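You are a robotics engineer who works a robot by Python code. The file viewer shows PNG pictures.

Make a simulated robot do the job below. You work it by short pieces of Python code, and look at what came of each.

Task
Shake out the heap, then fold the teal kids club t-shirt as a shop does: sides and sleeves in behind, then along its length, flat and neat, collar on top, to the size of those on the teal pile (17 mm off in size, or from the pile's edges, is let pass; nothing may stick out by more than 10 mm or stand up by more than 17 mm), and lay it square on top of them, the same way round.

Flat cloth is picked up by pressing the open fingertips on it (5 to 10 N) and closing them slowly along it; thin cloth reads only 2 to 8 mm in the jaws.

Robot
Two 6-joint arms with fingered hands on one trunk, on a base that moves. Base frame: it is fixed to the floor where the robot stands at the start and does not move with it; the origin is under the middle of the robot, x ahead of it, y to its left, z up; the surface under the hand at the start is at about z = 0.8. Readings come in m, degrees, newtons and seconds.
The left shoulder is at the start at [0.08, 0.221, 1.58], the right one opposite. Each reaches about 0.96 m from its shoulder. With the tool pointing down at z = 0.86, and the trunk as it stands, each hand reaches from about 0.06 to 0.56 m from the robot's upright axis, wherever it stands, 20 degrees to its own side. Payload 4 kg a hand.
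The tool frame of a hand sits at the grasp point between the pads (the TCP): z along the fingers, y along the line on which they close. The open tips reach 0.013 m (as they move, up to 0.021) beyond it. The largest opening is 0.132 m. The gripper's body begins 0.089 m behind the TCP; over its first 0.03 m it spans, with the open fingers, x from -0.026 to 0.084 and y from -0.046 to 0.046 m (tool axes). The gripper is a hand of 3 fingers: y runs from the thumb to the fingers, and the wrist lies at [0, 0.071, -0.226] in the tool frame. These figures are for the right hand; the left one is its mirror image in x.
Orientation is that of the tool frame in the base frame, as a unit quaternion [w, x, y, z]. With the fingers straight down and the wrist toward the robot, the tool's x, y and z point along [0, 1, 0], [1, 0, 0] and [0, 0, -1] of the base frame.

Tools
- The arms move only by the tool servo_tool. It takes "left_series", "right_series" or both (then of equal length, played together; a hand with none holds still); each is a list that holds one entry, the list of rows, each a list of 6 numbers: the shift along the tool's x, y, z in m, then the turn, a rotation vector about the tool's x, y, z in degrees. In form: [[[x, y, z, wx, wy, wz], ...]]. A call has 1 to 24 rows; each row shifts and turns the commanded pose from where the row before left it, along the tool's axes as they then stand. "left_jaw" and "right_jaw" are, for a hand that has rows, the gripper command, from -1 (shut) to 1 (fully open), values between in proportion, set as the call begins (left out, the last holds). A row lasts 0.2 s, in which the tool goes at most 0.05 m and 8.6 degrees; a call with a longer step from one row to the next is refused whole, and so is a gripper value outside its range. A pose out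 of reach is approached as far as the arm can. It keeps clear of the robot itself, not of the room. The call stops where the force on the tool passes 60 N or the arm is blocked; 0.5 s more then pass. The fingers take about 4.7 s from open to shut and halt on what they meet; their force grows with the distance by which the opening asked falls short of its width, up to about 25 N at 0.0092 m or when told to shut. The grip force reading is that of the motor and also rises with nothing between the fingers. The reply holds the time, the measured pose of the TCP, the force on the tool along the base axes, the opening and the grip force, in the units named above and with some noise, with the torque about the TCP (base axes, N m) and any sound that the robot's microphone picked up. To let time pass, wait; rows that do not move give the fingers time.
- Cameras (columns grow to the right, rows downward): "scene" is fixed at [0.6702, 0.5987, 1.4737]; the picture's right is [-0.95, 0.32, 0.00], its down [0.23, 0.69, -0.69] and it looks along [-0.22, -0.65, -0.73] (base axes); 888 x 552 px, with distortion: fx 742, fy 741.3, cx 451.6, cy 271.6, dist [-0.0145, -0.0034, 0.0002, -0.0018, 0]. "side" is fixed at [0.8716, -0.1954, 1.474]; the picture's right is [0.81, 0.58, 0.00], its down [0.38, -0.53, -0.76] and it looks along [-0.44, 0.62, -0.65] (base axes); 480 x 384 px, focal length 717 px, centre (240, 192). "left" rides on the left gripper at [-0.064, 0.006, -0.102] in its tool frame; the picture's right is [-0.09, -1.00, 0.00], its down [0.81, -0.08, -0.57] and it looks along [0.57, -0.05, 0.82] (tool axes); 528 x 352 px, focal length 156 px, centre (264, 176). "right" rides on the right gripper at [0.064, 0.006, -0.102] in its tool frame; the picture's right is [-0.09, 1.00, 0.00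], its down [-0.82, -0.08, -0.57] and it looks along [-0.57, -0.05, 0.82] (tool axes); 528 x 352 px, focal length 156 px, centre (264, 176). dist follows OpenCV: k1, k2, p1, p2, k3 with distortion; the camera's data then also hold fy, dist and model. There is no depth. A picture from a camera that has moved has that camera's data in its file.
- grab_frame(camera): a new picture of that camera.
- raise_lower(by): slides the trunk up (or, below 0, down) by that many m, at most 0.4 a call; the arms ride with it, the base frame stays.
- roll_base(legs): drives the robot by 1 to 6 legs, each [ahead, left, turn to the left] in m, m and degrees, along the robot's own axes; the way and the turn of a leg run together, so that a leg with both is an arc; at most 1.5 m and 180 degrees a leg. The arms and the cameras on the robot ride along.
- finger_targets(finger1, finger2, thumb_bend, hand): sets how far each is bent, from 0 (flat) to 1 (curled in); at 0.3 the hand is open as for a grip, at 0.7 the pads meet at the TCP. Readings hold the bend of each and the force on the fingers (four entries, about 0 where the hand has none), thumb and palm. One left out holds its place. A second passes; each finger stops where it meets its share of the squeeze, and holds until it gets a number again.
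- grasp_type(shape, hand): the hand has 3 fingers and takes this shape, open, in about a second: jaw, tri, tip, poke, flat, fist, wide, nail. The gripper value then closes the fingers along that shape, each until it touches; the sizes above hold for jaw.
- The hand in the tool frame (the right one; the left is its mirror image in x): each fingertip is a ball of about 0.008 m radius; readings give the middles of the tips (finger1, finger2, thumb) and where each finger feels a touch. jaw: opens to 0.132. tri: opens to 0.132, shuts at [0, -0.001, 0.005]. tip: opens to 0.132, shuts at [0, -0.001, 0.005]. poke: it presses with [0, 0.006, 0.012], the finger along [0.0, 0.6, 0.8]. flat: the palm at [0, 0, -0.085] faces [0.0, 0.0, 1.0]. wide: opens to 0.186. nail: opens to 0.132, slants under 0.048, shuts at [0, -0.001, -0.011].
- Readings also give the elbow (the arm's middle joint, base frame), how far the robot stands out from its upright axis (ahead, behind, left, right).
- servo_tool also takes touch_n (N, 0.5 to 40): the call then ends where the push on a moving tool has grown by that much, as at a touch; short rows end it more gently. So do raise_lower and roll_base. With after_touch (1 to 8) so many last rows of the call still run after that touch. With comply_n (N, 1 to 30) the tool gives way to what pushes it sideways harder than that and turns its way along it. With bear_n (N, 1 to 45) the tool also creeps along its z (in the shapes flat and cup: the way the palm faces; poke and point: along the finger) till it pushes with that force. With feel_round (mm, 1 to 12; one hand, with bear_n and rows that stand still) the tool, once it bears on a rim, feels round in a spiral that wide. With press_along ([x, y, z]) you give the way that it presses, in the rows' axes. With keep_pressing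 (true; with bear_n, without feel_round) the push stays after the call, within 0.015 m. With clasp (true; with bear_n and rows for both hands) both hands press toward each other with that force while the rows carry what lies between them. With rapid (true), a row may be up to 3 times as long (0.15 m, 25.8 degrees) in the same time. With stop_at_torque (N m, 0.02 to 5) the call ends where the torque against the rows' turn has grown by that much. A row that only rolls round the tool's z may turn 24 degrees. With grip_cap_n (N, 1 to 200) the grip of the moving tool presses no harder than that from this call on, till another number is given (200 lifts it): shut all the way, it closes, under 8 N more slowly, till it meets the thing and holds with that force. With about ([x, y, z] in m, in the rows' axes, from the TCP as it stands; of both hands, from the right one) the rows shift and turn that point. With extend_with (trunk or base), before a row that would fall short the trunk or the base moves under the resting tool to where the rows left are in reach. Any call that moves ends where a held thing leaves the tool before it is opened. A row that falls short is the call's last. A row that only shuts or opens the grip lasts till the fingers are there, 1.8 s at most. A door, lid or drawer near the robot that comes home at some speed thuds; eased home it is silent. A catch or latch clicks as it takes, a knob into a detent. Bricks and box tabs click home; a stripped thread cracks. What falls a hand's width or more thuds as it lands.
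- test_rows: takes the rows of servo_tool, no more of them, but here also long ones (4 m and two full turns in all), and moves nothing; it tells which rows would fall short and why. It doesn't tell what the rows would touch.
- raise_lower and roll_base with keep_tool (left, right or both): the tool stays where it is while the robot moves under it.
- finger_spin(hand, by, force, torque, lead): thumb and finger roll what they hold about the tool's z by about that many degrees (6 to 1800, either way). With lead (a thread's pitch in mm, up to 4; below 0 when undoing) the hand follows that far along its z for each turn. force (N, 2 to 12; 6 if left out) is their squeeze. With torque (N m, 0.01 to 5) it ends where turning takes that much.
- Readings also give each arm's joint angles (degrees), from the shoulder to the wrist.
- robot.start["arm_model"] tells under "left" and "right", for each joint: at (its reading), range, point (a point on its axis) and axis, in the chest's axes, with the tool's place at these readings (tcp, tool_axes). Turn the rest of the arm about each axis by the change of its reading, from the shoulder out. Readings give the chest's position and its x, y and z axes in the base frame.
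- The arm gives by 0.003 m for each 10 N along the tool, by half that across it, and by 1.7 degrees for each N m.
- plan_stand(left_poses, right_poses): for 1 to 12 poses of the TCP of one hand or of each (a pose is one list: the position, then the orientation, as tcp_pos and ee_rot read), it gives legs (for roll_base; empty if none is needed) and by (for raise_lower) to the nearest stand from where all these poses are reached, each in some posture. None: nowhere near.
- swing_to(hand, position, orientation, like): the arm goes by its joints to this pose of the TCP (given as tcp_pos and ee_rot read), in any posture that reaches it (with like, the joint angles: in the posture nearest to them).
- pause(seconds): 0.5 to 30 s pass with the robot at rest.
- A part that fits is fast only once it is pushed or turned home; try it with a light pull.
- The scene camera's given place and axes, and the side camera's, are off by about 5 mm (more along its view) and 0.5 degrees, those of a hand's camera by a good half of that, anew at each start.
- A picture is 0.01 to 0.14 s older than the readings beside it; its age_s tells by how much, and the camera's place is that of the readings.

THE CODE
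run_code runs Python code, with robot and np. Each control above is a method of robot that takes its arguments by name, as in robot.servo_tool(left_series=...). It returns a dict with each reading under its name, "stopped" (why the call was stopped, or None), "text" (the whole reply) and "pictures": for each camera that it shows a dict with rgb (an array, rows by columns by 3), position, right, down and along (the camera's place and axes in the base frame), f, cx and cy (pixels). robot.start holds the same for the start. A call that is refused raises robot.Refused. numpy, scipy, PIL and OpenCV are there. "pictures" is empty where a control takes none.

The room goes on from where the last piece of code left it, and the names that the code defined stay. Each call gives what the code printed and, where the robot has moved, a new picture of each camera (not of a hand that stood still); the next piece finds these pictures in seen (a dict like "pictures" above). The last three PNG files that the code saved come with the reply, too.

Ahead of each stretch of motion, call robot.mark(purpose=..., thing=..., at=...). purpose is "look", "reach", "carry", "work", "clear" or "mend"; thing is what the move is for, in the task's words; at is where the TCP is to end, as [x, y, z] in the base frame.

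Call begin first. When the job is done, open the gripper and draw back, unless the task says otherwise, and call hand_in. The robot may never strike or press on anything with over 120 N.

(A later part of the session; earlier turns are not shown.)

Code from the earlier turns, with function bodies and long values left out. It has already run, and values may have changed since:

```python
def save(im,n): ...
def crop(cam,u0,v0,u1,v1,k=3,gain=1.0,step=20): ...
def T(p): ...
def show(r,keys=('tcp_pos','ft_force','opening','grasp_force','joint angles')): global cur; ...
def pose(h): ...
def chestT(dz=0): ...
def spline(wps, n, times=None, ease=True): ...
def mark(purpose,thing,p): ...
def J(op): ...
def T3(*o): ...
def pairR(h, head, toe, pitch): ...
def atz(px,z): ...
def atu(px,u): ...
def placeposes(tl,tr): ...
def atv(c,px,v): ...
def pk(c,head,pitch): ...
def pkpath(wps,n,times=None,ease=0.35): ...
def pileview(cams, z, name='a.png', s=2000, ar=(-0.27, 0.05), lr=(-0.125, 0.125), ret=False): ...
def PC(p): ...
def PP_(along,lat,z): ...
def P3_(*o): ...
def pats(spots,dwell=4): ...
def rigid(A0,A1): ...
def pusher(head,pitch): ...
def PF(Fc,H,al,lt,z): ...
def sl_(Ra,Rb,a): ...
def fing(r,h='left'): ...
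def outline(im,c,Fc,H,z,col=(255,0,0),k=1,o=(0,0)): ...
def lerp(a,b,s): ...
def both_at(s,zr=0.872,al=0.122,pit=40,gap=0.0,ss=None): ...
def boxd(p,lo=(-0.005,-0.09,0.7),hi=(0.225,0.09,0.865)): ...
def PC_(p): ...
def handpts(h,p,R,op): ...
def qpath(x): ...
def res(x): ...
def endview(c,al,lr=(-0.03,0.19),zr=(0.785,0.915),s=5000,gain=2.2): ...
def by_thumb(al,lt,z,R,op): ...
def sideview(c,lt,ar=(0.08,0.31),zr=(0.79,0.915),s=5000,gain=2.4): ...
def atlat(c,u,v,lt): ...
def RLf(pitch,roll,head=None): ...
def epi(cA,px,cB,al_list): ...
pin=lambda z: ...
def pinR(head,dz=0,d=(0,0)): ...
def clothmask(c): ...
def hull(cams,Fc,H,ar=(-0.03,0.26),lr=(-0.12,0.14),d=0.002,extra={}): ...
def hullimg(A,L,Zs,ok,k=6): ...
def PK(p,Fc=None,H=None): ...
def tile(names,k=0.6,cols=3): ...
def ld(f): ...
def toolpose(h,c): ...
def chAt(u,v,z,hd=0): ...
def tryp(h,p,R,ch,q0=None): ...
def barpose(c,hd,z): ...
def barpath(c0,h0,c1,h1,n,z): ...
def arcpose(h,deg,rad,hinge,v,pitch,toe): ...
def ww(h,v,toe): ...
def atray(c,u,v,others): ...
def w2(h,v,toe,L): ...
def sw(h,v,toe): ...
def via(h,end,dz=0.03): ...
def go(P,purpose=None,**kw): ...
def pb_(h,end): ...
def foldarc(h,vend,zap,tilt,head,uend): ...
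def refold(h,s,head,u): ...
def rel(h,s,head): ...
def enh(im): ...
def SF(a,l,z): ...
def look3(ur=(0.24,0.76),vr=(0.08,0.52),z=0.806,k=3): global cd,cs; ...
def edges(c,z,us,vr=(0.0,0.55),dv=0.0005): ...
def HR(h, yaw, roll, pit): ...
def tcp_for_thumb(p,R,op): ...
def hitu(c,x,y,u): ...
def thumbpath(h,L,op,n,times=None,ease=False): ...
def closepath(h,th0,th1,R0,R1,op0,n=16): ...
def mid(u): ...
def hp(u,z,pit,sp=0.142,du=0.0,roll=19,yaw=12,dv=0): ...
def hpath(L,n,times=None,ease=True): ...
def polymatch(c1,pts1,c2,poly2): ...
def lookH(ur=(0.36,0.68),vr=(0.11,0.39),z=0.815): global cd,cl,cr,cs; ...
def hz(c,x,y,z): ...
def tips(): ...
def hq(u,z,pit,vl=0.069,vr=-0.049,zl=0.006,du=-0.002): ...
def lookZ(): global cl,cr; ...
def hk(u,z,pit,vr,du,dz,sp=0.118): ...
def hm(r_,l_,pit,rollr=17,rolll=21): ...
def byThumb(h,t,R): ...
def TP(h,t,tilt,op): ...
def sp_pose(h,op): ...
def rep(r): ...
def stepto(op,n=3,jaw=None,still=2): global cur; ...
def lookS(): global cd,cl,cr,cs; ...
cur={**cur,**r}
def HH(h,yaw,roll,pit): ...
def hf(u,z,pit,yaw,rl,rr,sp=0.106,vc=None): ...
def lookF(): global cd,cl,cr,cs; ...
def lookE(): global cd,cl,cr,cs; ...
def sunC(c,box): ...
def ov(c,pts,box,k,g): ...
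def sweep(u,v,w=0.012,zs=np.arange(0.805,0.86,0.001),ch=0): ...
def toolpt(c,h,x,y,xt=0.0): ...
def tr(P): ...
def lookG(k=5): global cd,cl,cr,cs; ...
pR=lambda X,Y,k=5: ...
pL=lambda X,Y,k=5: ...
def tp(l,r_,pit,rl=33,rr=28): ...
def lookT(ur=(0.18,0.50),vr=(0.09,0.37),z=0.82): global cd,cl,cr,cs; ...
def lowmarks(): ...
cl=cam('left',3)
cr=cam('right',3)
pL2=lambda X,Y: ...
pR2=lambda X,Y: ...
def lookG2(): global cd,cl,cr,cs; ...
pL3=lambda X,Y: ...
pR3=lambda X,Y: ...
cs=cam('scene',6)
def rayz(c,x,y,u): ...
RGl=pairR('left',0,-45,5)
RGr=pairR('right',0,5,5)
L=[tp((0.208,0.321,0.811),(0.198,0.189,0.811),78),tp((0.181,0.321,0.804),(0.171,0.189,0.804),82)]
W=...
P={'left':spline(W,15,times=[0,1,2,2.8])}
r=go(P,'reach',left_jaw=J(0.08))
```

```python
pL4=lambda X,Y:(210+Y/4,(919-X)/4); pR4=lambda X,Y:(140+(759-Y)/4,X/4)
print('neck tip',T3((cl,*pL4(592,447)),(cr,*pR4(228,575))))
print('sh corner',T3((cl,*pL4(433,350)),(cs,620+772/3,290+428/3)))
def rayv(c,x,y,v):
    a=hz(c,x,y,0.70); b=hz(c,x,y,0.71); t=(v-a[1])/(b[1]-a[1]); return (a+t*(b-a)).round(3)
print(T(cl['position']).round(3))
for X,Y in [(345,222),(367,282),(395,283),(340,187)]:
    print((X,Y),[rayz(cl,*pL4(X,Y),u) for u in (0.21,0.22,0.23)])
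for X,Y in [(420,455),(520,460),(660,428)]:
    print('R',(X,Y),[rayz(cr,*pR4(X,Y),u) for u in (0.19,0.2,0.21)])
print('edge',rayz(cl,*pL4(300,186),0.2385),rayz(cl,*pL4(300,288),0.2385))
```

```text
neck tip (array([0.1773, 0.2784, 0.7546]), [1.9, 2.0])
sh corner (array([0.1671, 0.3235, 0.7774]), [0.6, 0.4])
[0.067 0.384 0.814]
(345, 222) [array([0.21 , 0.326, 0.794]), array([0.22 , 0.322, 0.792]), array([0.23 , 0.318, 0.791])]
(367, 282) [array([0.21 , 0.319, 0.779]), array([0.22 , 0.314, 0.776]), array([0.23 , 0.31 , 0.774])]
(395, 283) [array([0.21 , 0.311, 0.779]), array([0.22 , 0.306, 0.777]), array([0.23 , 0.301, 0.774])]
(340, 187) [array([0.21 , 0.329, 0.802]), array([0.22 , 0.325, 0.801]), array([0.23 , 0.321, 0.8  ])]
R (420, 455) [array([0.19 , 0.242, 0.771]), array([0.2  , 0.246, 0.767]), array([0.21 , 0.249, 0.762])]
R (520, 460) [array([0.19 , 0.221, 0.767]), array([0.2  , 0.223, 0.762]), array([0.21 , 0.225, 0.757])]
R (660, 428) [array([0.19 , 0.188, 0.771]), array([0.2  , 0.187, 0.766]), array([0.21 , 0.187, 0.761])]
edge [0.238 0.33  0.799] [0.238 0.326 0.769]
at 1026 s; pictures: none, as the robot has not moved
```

```python
P={'left':thumbpath('left',[((0.207,0.332,0.753),RGl),((0.2275,0.304,0.757),RGl),((0.2275,0.302,0.772),RGl),((0.2235,0.302,0.784),RGl),((0.2215,0.302,0.792),RGl)],0.0802,16,times=[0,2,4,5.3,6.4,7.4],ease=True)}
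r=go(P,'reach'); tips(); lookE()
save(np.hstack([np.rot90(crop(cl,210,0,400,230,4,2.2,20),-1)]).copy(),'a.png')
save(np.hstack([np.rot90(crop(cr,140,0,330,230,4,2.0,20),1)]).copy(),'c.png')
```

```text
left 16 max step 0.0132 0.07
left maxerr 0.0000 at 9 qmin [ -2.  -8.  62.  50. -46. -89.] qmax [  9.  -3.  74.  58. -39. -72.] maxdq 2.5 end [ -2.  -7.  74.  50. -43. -72.]
arm gap [ 0.091 12.     5.     5.   ]
t 1029.3 stopped None
  left uvz [0.2224 0.3053 0.8412] {'ft_force': [2.2, -0.4, -1.3], 'opening': 0.0803, 'grasp_force': 0.0, 'joint angles': [-1.6, -7.9, 0.0, 74.9, 50.3, -43.1, -72.0]}
  right uvz [0.1666 0.1861 0.8116] {'ft_force': [3.2, 0.8, -0.2], 'opening': 0.0, 'grasp_force': 14.1, 'joint angles': [-13.3, -18.1, 0.0, 80.2, 33.3, -24.3, -39.7]}
  err left [-0.0005  0.0005  0.    ] 0.2
left [[0.2215, 0.2936, 0.889], [0.2386, 0.3097, 0.8877], [0.2209, 0.3023, 0.7922]] [0.0, 0.0, 0.1, 0.0, 0.0, 0.1]
right [[0.168, 0.2003, 0.8172], [0.1777, 0.1787, 0.8147], [0.1707, 0.1892, 0.8039]] [0.0, 0.1, 0.1, 0.0, 0.1, 0.0]
at 1029 s; pictures: scene, left, side, b.png, a.png, c.png
```

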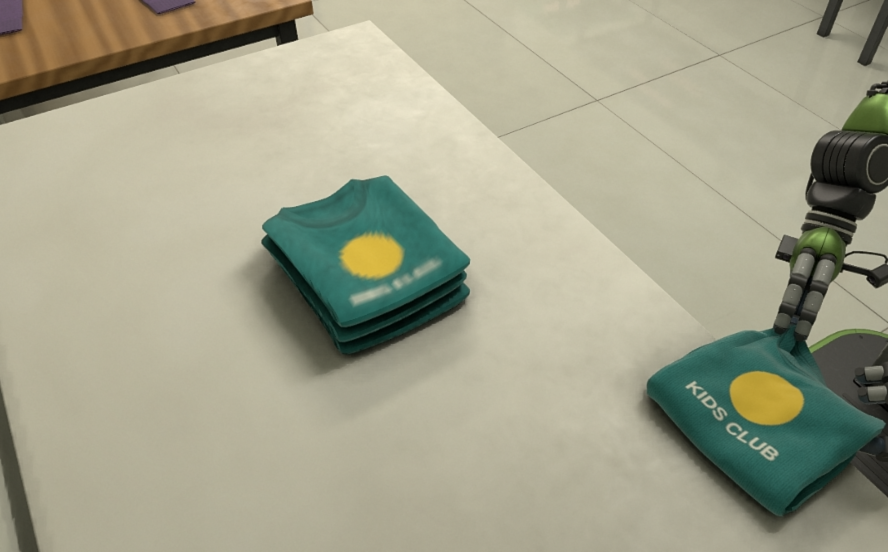

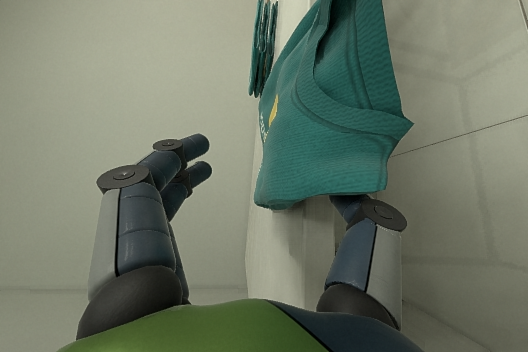

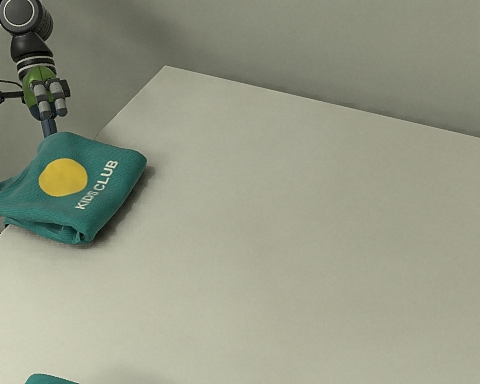

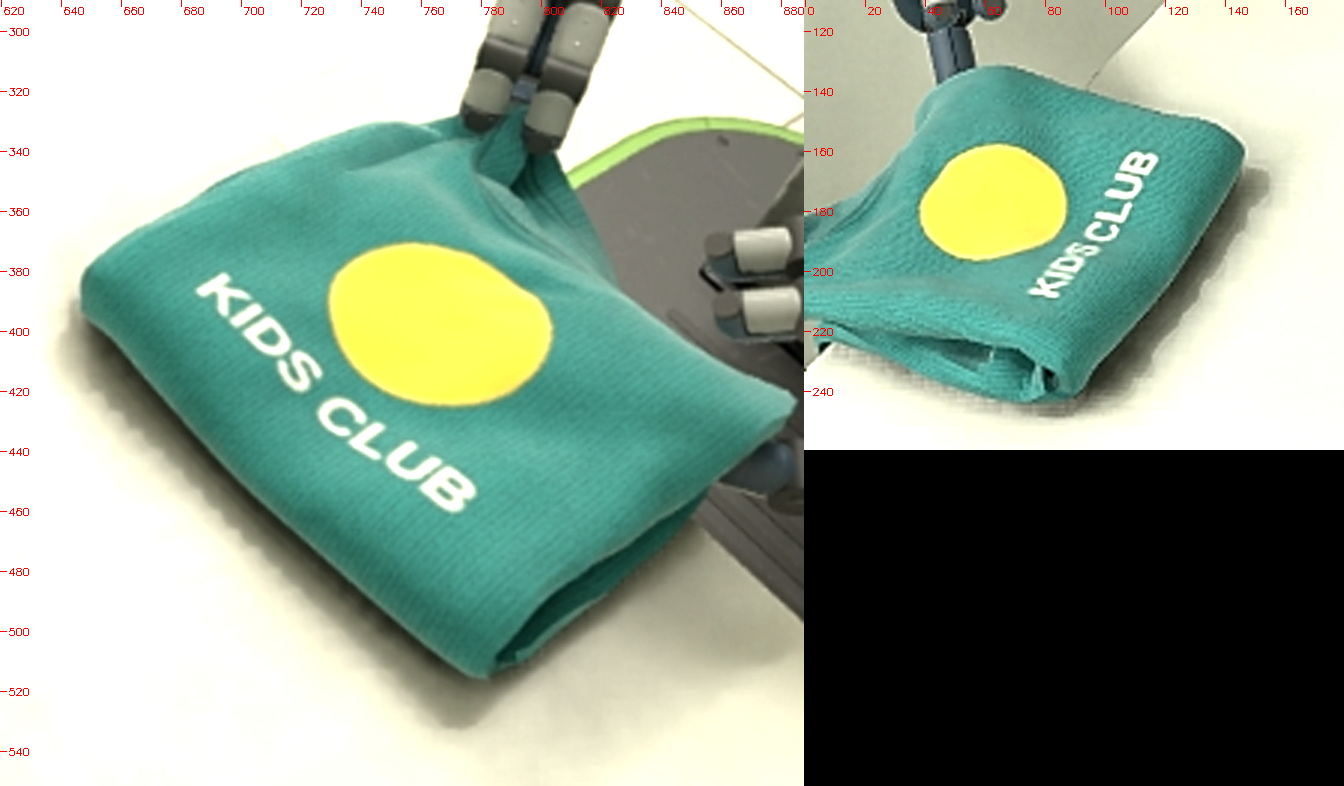

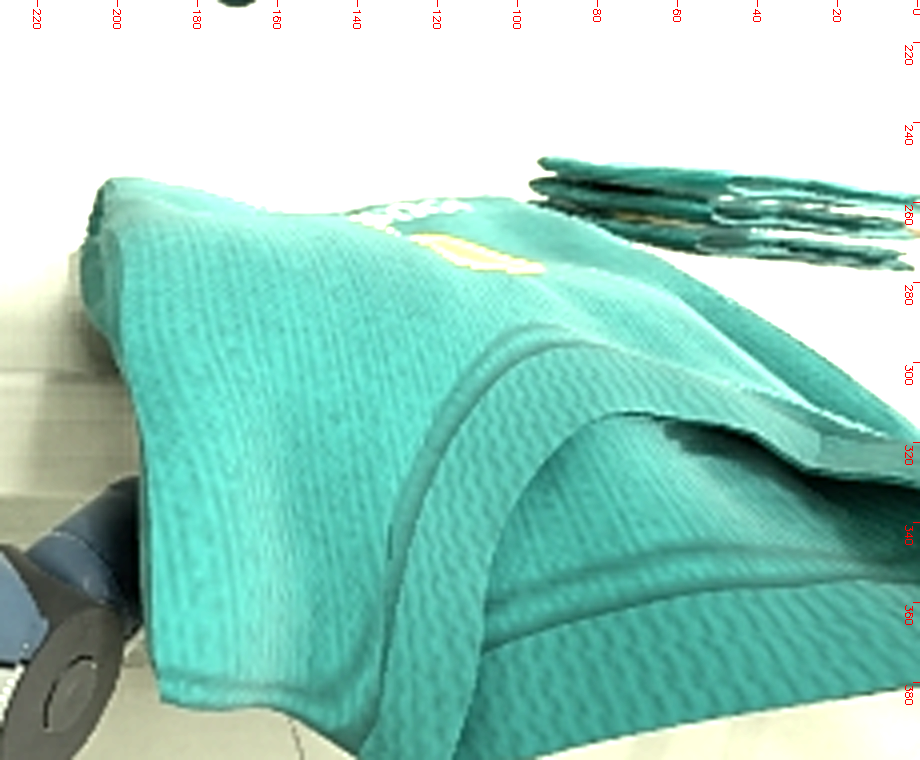

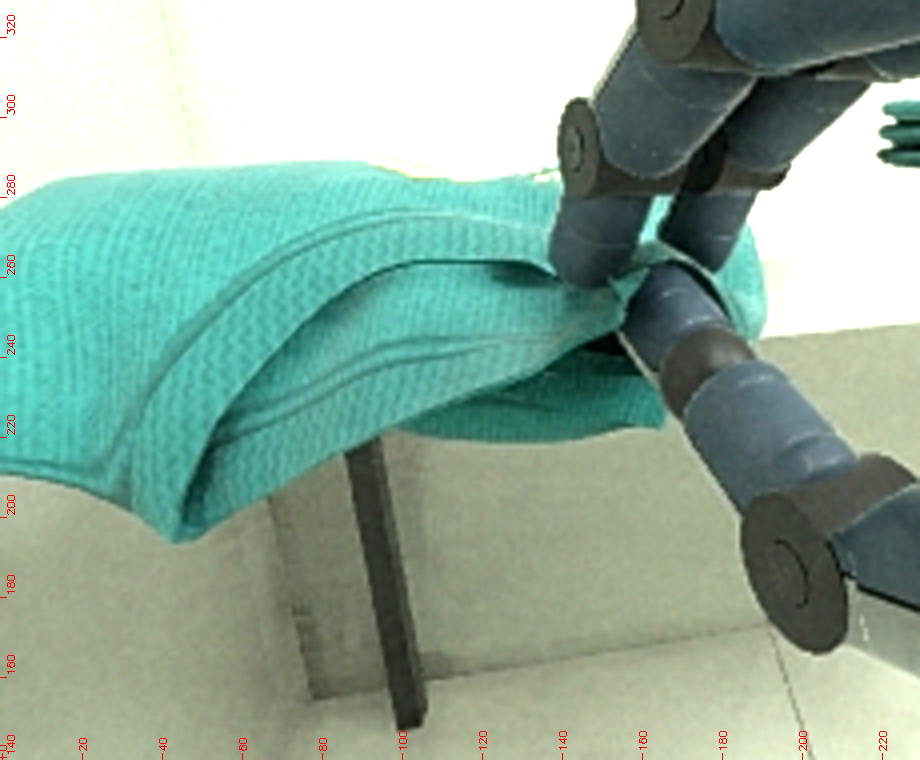

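```python
P={'left':closepath('left',np.array((0.2209,0.3023,0.7922)),(0.2225,0.302,0.799),RGl,RGl,0.0803,18)}
r=go(P,'reach',left_jaw=-1,grip_cap_n=14); tips(); print(cur['left_fingertips']); lookE()
save(np.hstack([np.rot90(crop(cl,210,0,400,230,4,2.2,20),-1)]).copy(),'a.png')
save(np.hstack([np.rot90(crop(cr,140,0,330,230,4,2.0,20),1)]).copy(),'c.png')
```

```text
left 18 max step 0.0023 0.2
left maxerr 0.0000 at 0 qmin [ -2.  -7.  64.  51. -43. -81.] qmax [ -2.  -4.  73.  57. -39. -73.] maxdq 1.5 end [ -2.  -4.  64.  57. -39. -81.]
arm gap [ 0.088 13.     5.     5.   ]
t 1033.2 stopped None
  left uvz [0.221  0.3041 0.8071] {'ft_force': [1.8, -0.7, 0.7], 'opening': 0.0022, 'grasp_force': 13.6, 'joint angles': [-1.9, -4.8, 0.0, 65.0, 56.6, -38.8, -80.3]}
  right uvz [0.1666 0.1861 0.8116] {'ft_force': [3.3, 0.8, -0.3], 'opening': 0.0, 'grasp_force': 14.1, 'joint angles': [-13.3, -18.1, 0.0, 80.2, 33.3, -24.3, -39.7]}
  err left [ 0.0008 -0.0008  0.0009] 0.3
left [[0.2172, 0.2917, 0.8193], [0.2347, 0.3086, 0.8162], [0.2235, 0.3006, 0.7955]] [0.0, 0.0, 0.0, 0.1, 0.0, 0.0]
right [[0.168, 0.2003, 0.8172], [0.1777, 0.1787, 0.8147], [0.1707, 0.1892, 0.8039]] [0.0, 0.0, 0.0, 0.0, 0.0, 0.1]
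[[-0.0122, 0.0118, 0.0053], [0.0123, 0.0103, 0.0058], [0.0, -0.0113, 0.0049]]
at 1044 s; pictures: scene, left, side, b.png, a.png, c.png
```

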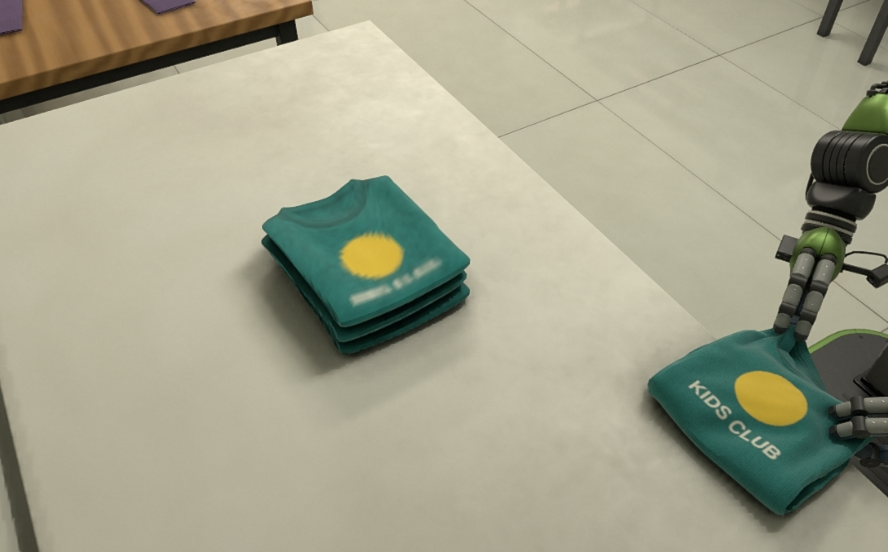

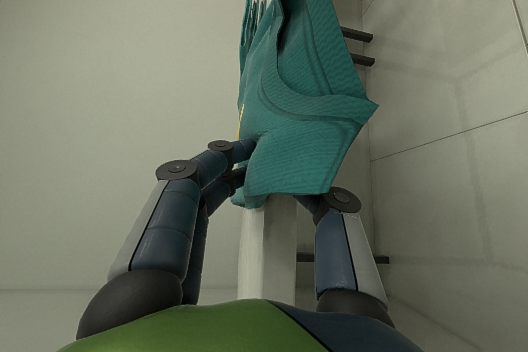

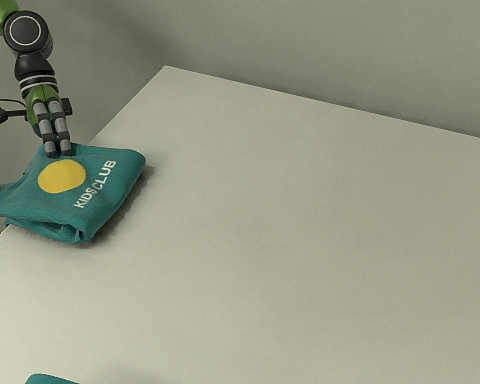

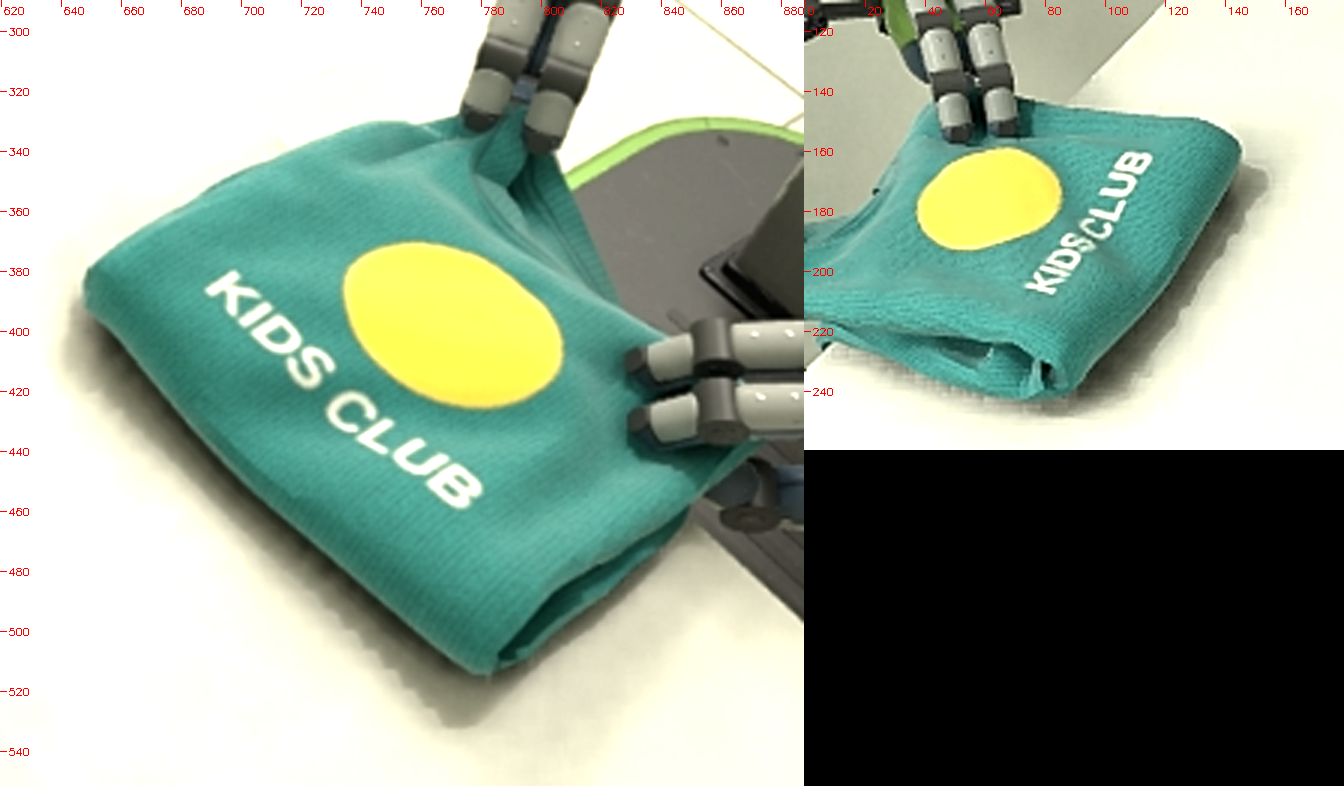

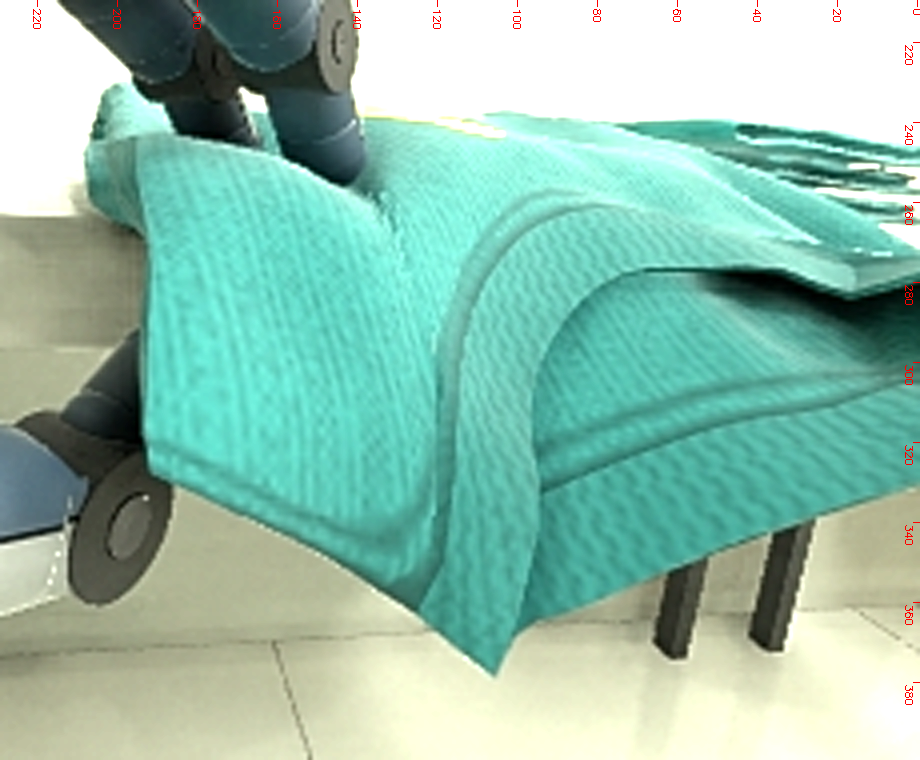

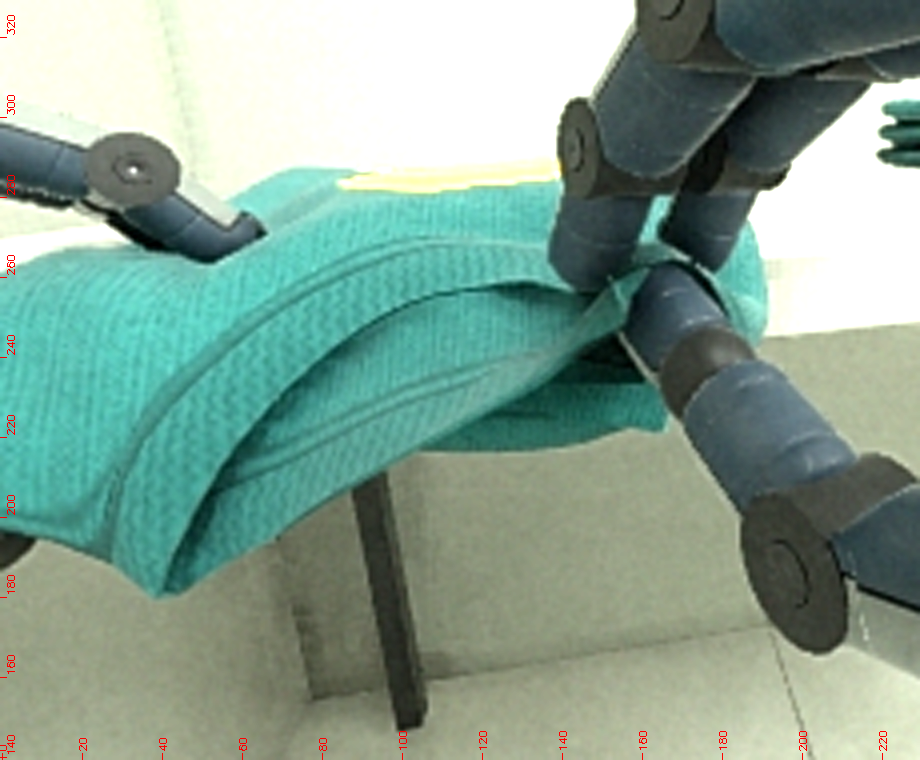

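```python
W=[pose('right'),(np.array([0.159,0.183,0.806]),pairR('right',0,20,7)),(np.array([0.149,0.179,0.797]),pairR('right',0,11,5)),(np.array([0.154,0.178,0.793]),RGr)]
P={'right':spline(W,16,times=[0,1,2,2.8])}
r=go(P,'reach',right_jaw=J(0.088)); tips(); lookE()
save(np.hstack([np.rot90(crop(cl,210,0,400,230,4,2.2,20),-1)]).copy(),'a.png')
save(np.hstack([np.rot90(crop(cr,160,0,350,230,4,2.0,20),1)]).copy(),'c.png')
```

```text
right 16 max step 0.0039 2.16
right maxerr 0.0000 at 11 qmin [-38. -19.  73. -54. -28. -36.] qmax [-14. -16.  80.  31. -16.  76.] maxdq 15.8 end [-38. -16.  73. -54. -28.  76.]
arm gap [ 0.068 15.     4.     4.   ]
t 1052.9 stopped None
  left uvz [0.221  0.3041 0.8071] {'ft_force': [1.9, -0.7, 0.5], 'opening': 0.0026, 'grasp_force': 13.9, 'joint angles': [-1.9, -4.8, 0.0, 65.0, 56.7, -38.8, -80.3]}
  right uvz [0.1537 0.1781 0.7933] {'ft_force': [2.8, 0.4, -0.2], 'opening': 0.0883, 'grasp_force': 0.1, 'joint angles': [-39.1, -16.1, 0.0, 73.3, -55.1, -28.1, 77.1]}
  err right [-0.0003  0.0001  0.0003] 0.3
left [[0.2172, 0.2917, 0.8193], [0.2347, 0.3086, 0.8162], [0.2235, 0.3006, 0.7955]] [0.0, 0.0, 0.0, 0.0, 0.0, 0.0]
right [[0.1631, 0.19, 0.8436], [0.1648, 0.1665, 0.8445], [0.1526, 0.1781, 0.7401]] [0.1, 0.0, 0.0, 0.0, 0.0, 0.1]
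at 1053 s; pictures: scene, right, side, b.png, a.png, c.png
```

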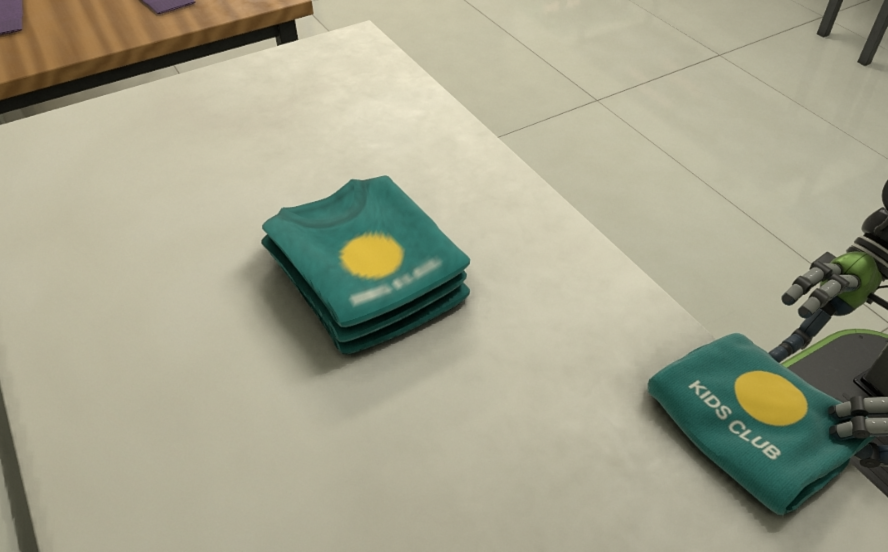

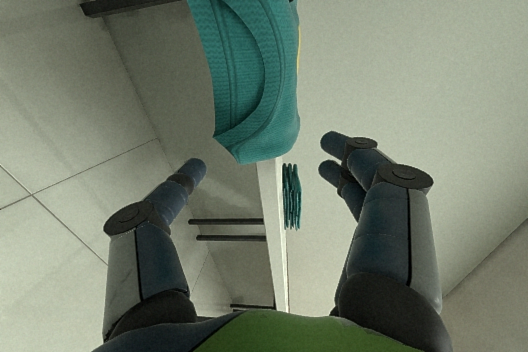

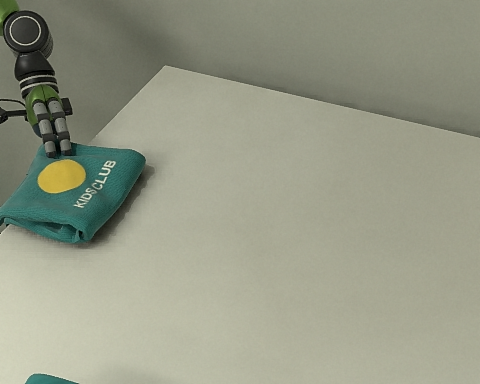

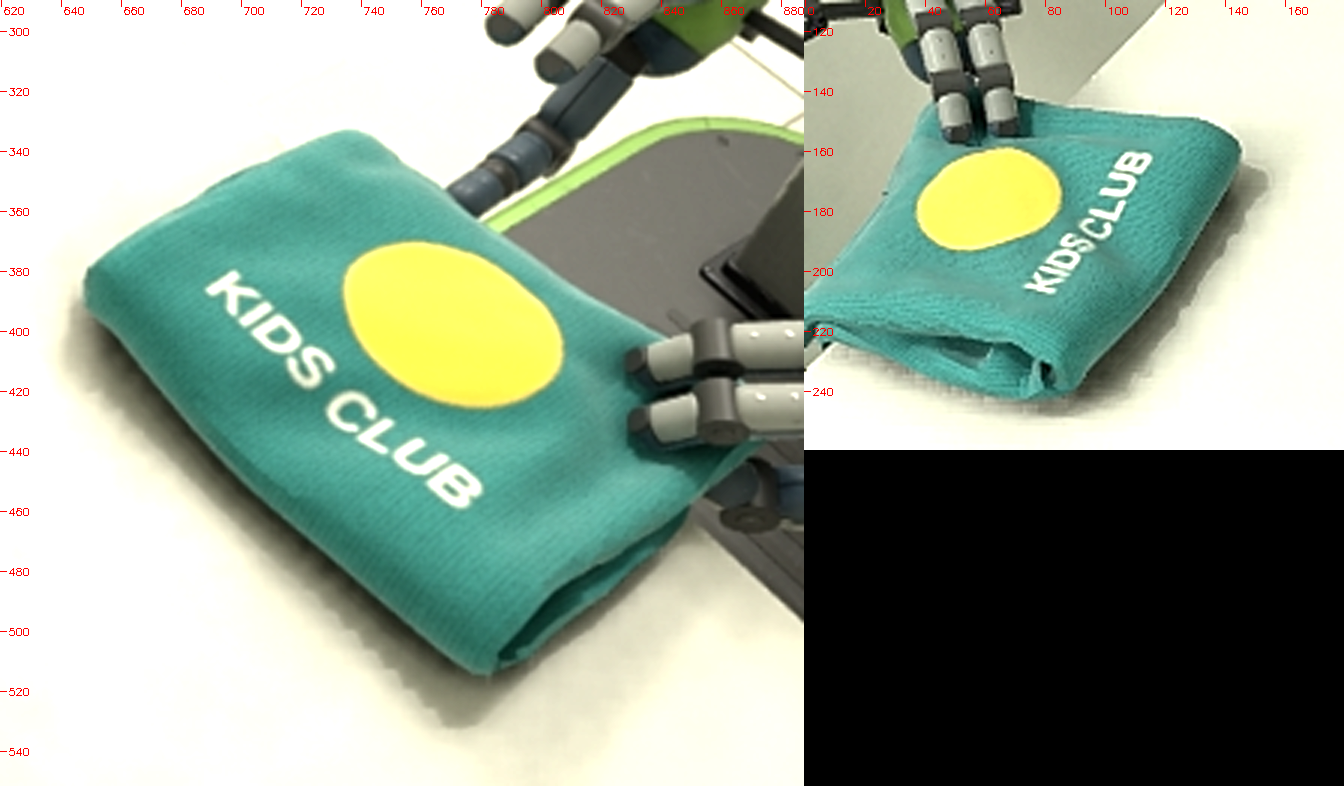

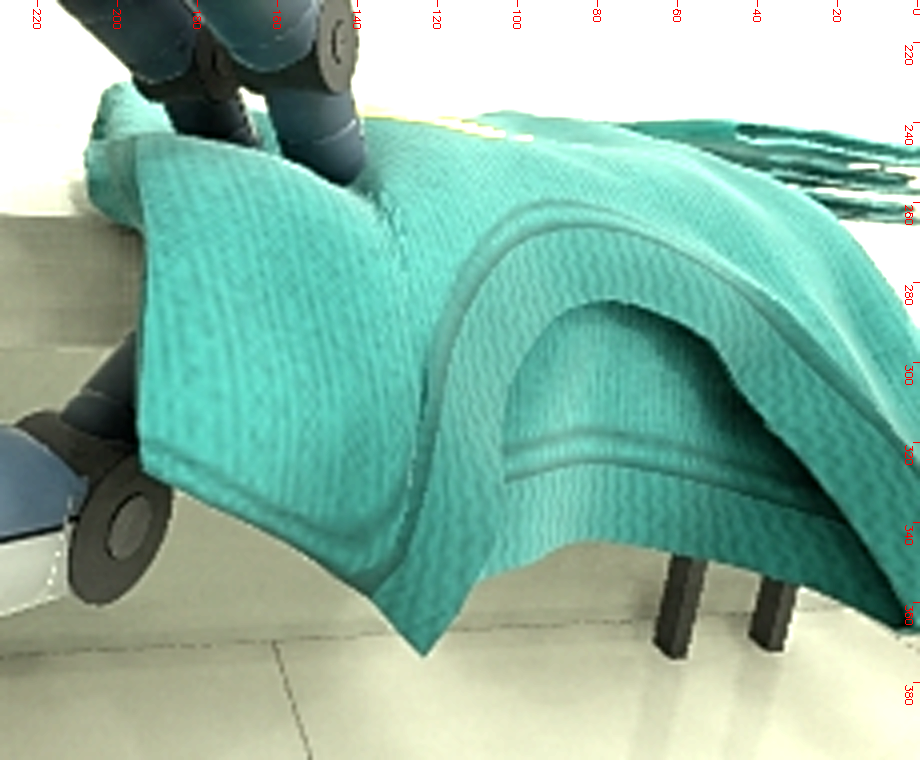

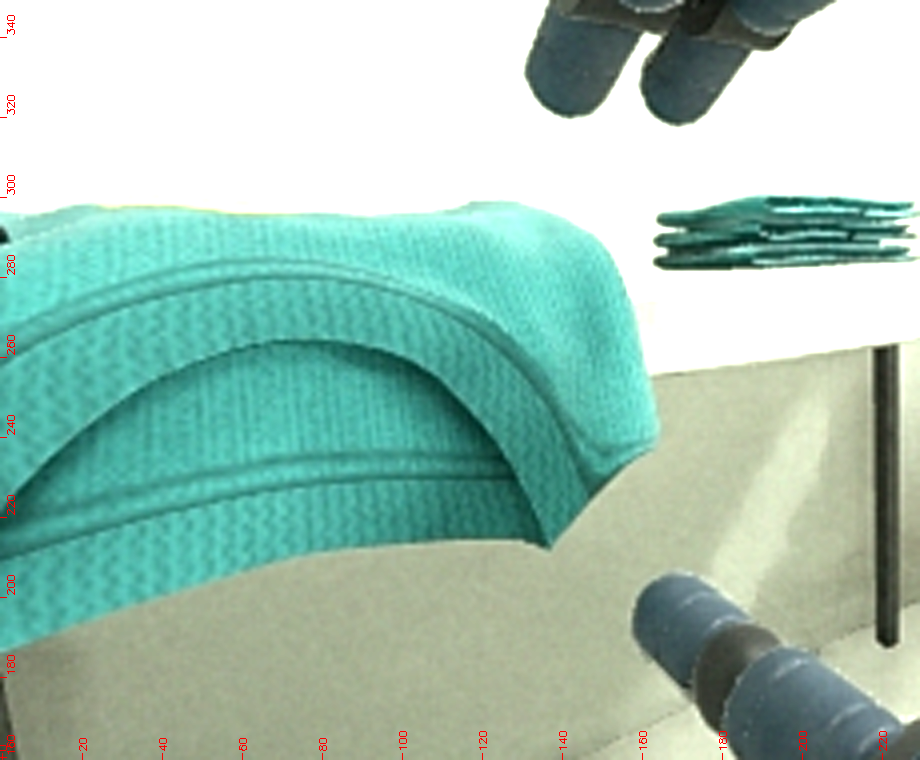

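```python
pR5=lambda X,Y:(160+(759-Y)/4,X/4)
print('R tip',T3((cl,*pL4(905,632)),(cr,*pR5(548,547))))
print(T(cr['position']).round(3))
for X,Y in [(658,440),(590,495),(640,300),(450,540)]:
    print((X,Y),[rayz(cr,*pR5(X,Y),u) for u in (0.19,0.2,0.215,0.225)])
```

```text
R tip (array([0.1783, 0.1956, 0.7492]), [3.8, 2.8])
[0.05  0.229 0.812]
(658, 440) [array([0.19 , 0.162, 0.767]), array([0.2  , 0.157, 0.764]), array([0.215, 0.15 , 0.759]), array([0.225, 0.145, 0.756])]
(590, 495) [array([0.19 , 0.181, 0.756]), array([0.2  , 0.177, 0.753]), array([0.215, 0.172, 0.747]), array([0.225, 0.169, 0.743])]
(640, 300) [array([0.19 , 0.165, 0.803]), array([0.2  , 0.16 , 0.802]), array([0.215, 0.153, 0.801]), array([0.225, 0.149, 0.801])]
(450, 540) [array([0.19 , 0.213, 0.754]), array([0.2  , 0.212, 0.75 ]), array([0.215, 0.21 , 0.743]), array([0.225, 0.209, 0.739])]
at 1053 s; pictures: none, as the robot has not moved
```

```python
P={'right':thumbpath('right',[((0.18,0.180,0.734),RGr),((0.224,0.183,0.738),RGr),((0.2285,0.183,0.757),RGr),((0.2265,0.183,0.775),RGr),((0.222,0.183,0.792),RGr)],0.094,18,times=[0,2,4.6,6,7.3,8.6],ease=True)}
r=go(P,'reach',right_jaw=J(0.094)); tips(); lookE()
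save(np.hstack([np.rot90(crop(cl,210,0,400,230,4,2.2,20),-1)]).copy(),'a.png')
save(np.hstack([np.rot90(crop(cr,100,0,310,230,4,2.0,20),1)]).copy(),'c.png')
```

```text
right 18 max step 0.0125 0.06
right maxerr 0.0000 at 10 qmin [-38. -15.  65. -54. -31.  48.] qmax [-29.  -7.  81. -34. -23.  76.] maxdq 3.7 end [-30. -12.  81. -34. -31.  48.]
arm gap [0.052 7.    4.    4.   ]
t 1057.1 stopped None
  left uvz [0.2212 0.3041 0.8071] {'ft_force': [1.6, -0.5, 0.8], 'opening': 0.0026, 'grasp_force': 14.6, 'joint angles': [-1.9, -4.8, 0.0, 65.0, 56.7, -38.8, -80.3]}
  right uvz [0.2226 0.1825 0.848 ] {'ft_force': [3.2, 1.1, -0.1], 'opening': 0.0941, 'grasp_force': 0.0, 'joint angles': [-30.0, -13.0, 0.0, 82.0, -33.4, -31.2, 47.2]}
  err right [-0.0003 -0.0002 -0.0001] 0.5
left [[0.2173, 0.2918, 0.8193], [0.2348, 0.3087, 0.8162], [0.2236, 0.3006, 0.7955]] [0.1, 0.1, 0.1, 0.1, 0.0, 0.0]
right [[0.232, 0.1953, 0.9013], [0.2336, 0.1708, 0.9017], [0.2215, 0.1827, 0.7923]] [0.1, 0.1, 0.1, 0.0, 0.0, 0.0]
at 1057 s; pictures: scene, right, side, b.png, a.png, c.png
```

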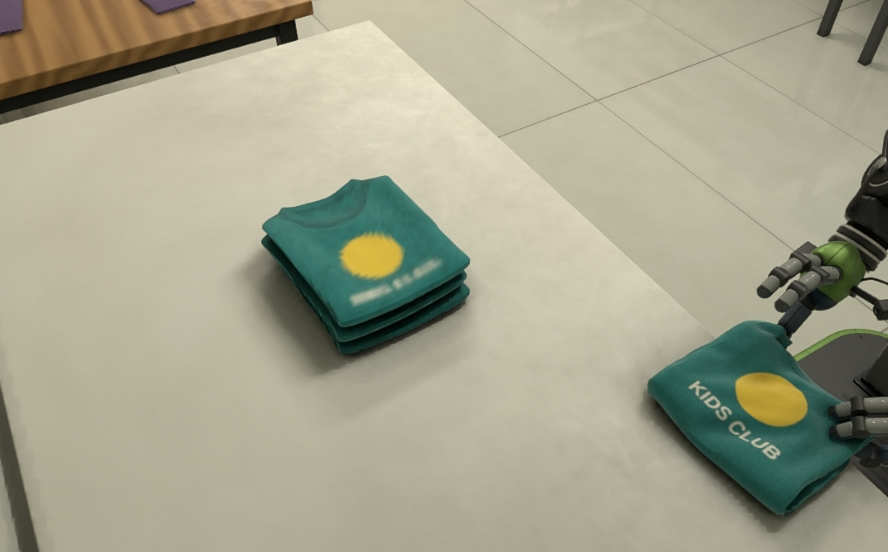

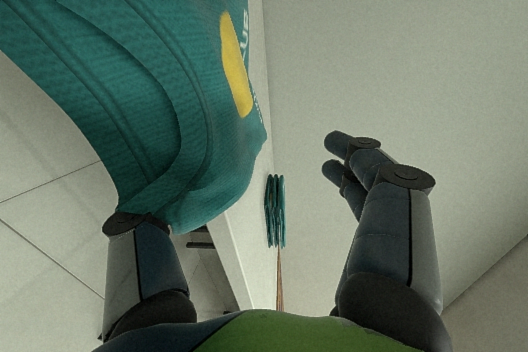

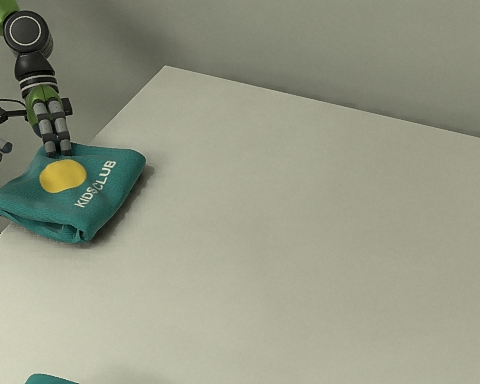

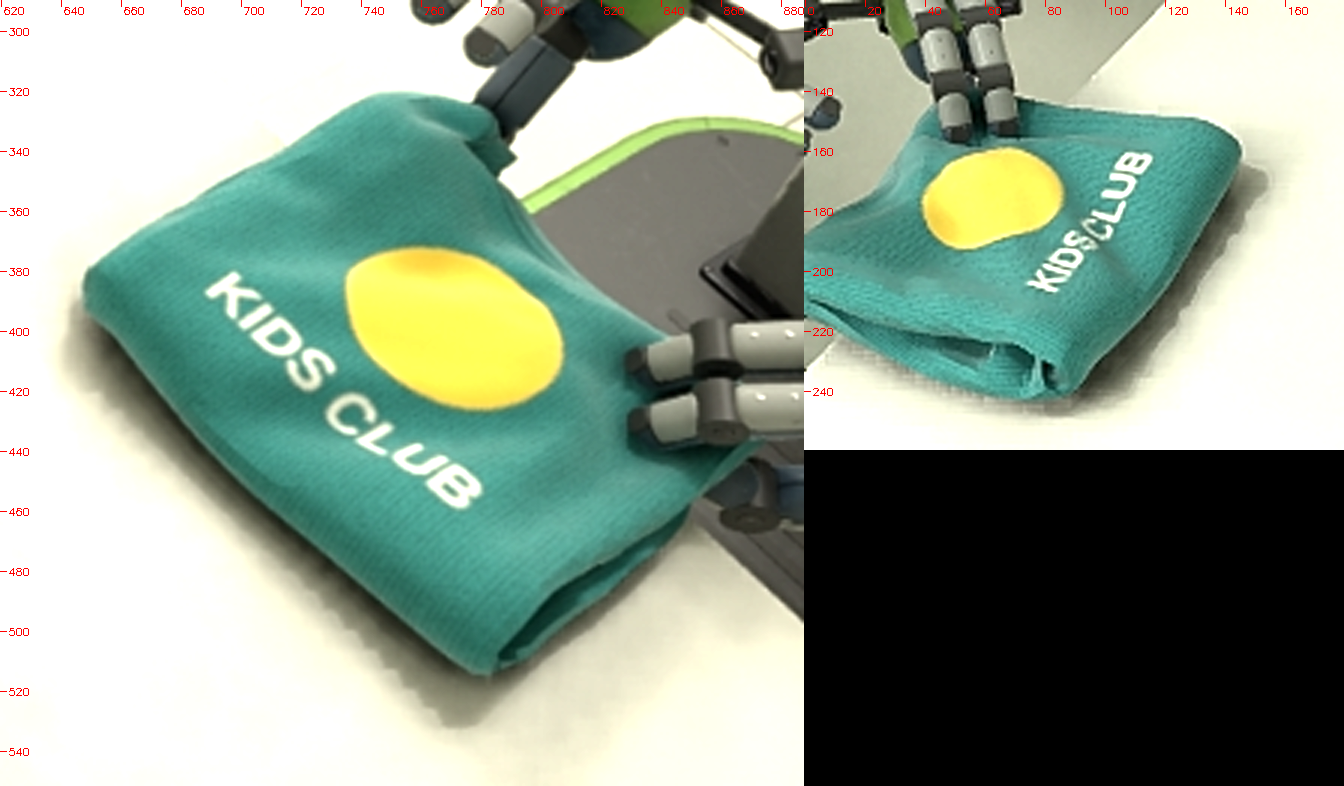

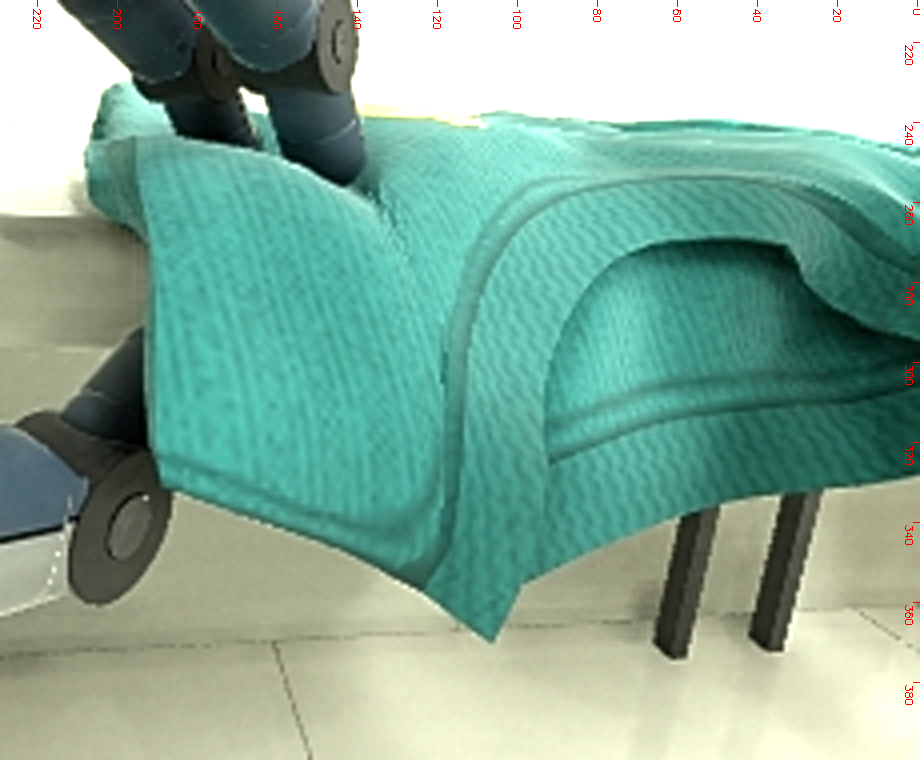

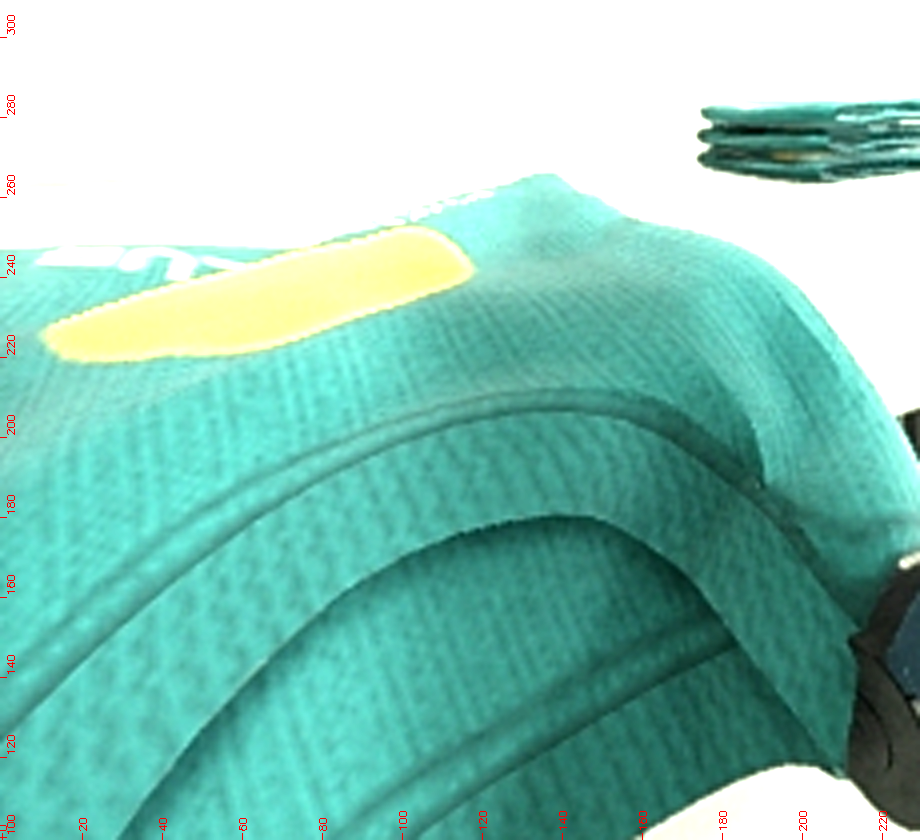

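```python
P={'right':closepath('right',np.array((0.2215,0.1827,0.7923)),(0.2195,0.183,0.7985),RGr,RGr,0.0941,21)}
r=go(P,'reach',right_jaw=-1,grip_cap_n=14); tips(); print(cur['right_fingertips']); lookE()
save(np.hstack([np.rot90(crop(cl,210,0,400,230,3,2.2,20),-1),np.rot90(crop(cr,140,0,330,230,3,2.0,20),1)]).copy(),'a.png')
```

```text
right 21 max step 0.0025 0.49
right maxerr 0.0000 at 0 qmin [-31. -12.  70. -44. -31.  49.] qmax [-30.  -9.  81. -34. -25.  60.] maxdq 1.4 end [-31.  -9.  70. -44. -25.  60.]
arm gap [ 0.05 17.    4.    4.  ]
t 1061.5 stopped None
  left uvz [0.221  0.3042 0.8071] {'ft_force': [1.5, -1.0, 0.5], 'opening': 0.0026, 'grasp_force': 13.8, 'joint angles': [-1.9, -4.8, 0.0, 65.0, 56.7, -38.8, -80.3]}
  right uvz [0.2177 0.182  0.806 ] {'ft_force': [3.1, 1.4, 2.8], 'opening': 0.0, 'grasp_force': 13.4, 'joint angles': [-30.9, -9.7, 0.0, 70.3, -45.9, -25.0, 61.8]}
  err right [ 0.0015 -0.0006  0.0002] 0.5
left [[0.2171, 0.2918, 0.8193], [0.2346, 0.3087, 0.8162], [0.2234, 0.3007, 0.7955]] [0.1, 0.0, 0.0, 0.1, 0.0, 0.0]
right [[0.2237, 0.1945, 0.8157], [0.226, 0.1702, 0.8146], [0.2218, 0.1829, 0.7945]] [0.0, 0.0, 0.0, 0.1, 0.0, 0.0]
[[0.012, 0.0102, 0.0063], [-0.0124, 0.0092, 0.0066], [0.0005, -0.0111, 0.0051]]
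at 1063 s; pictures: scene, right, side, b.png, c.png, a.png
```

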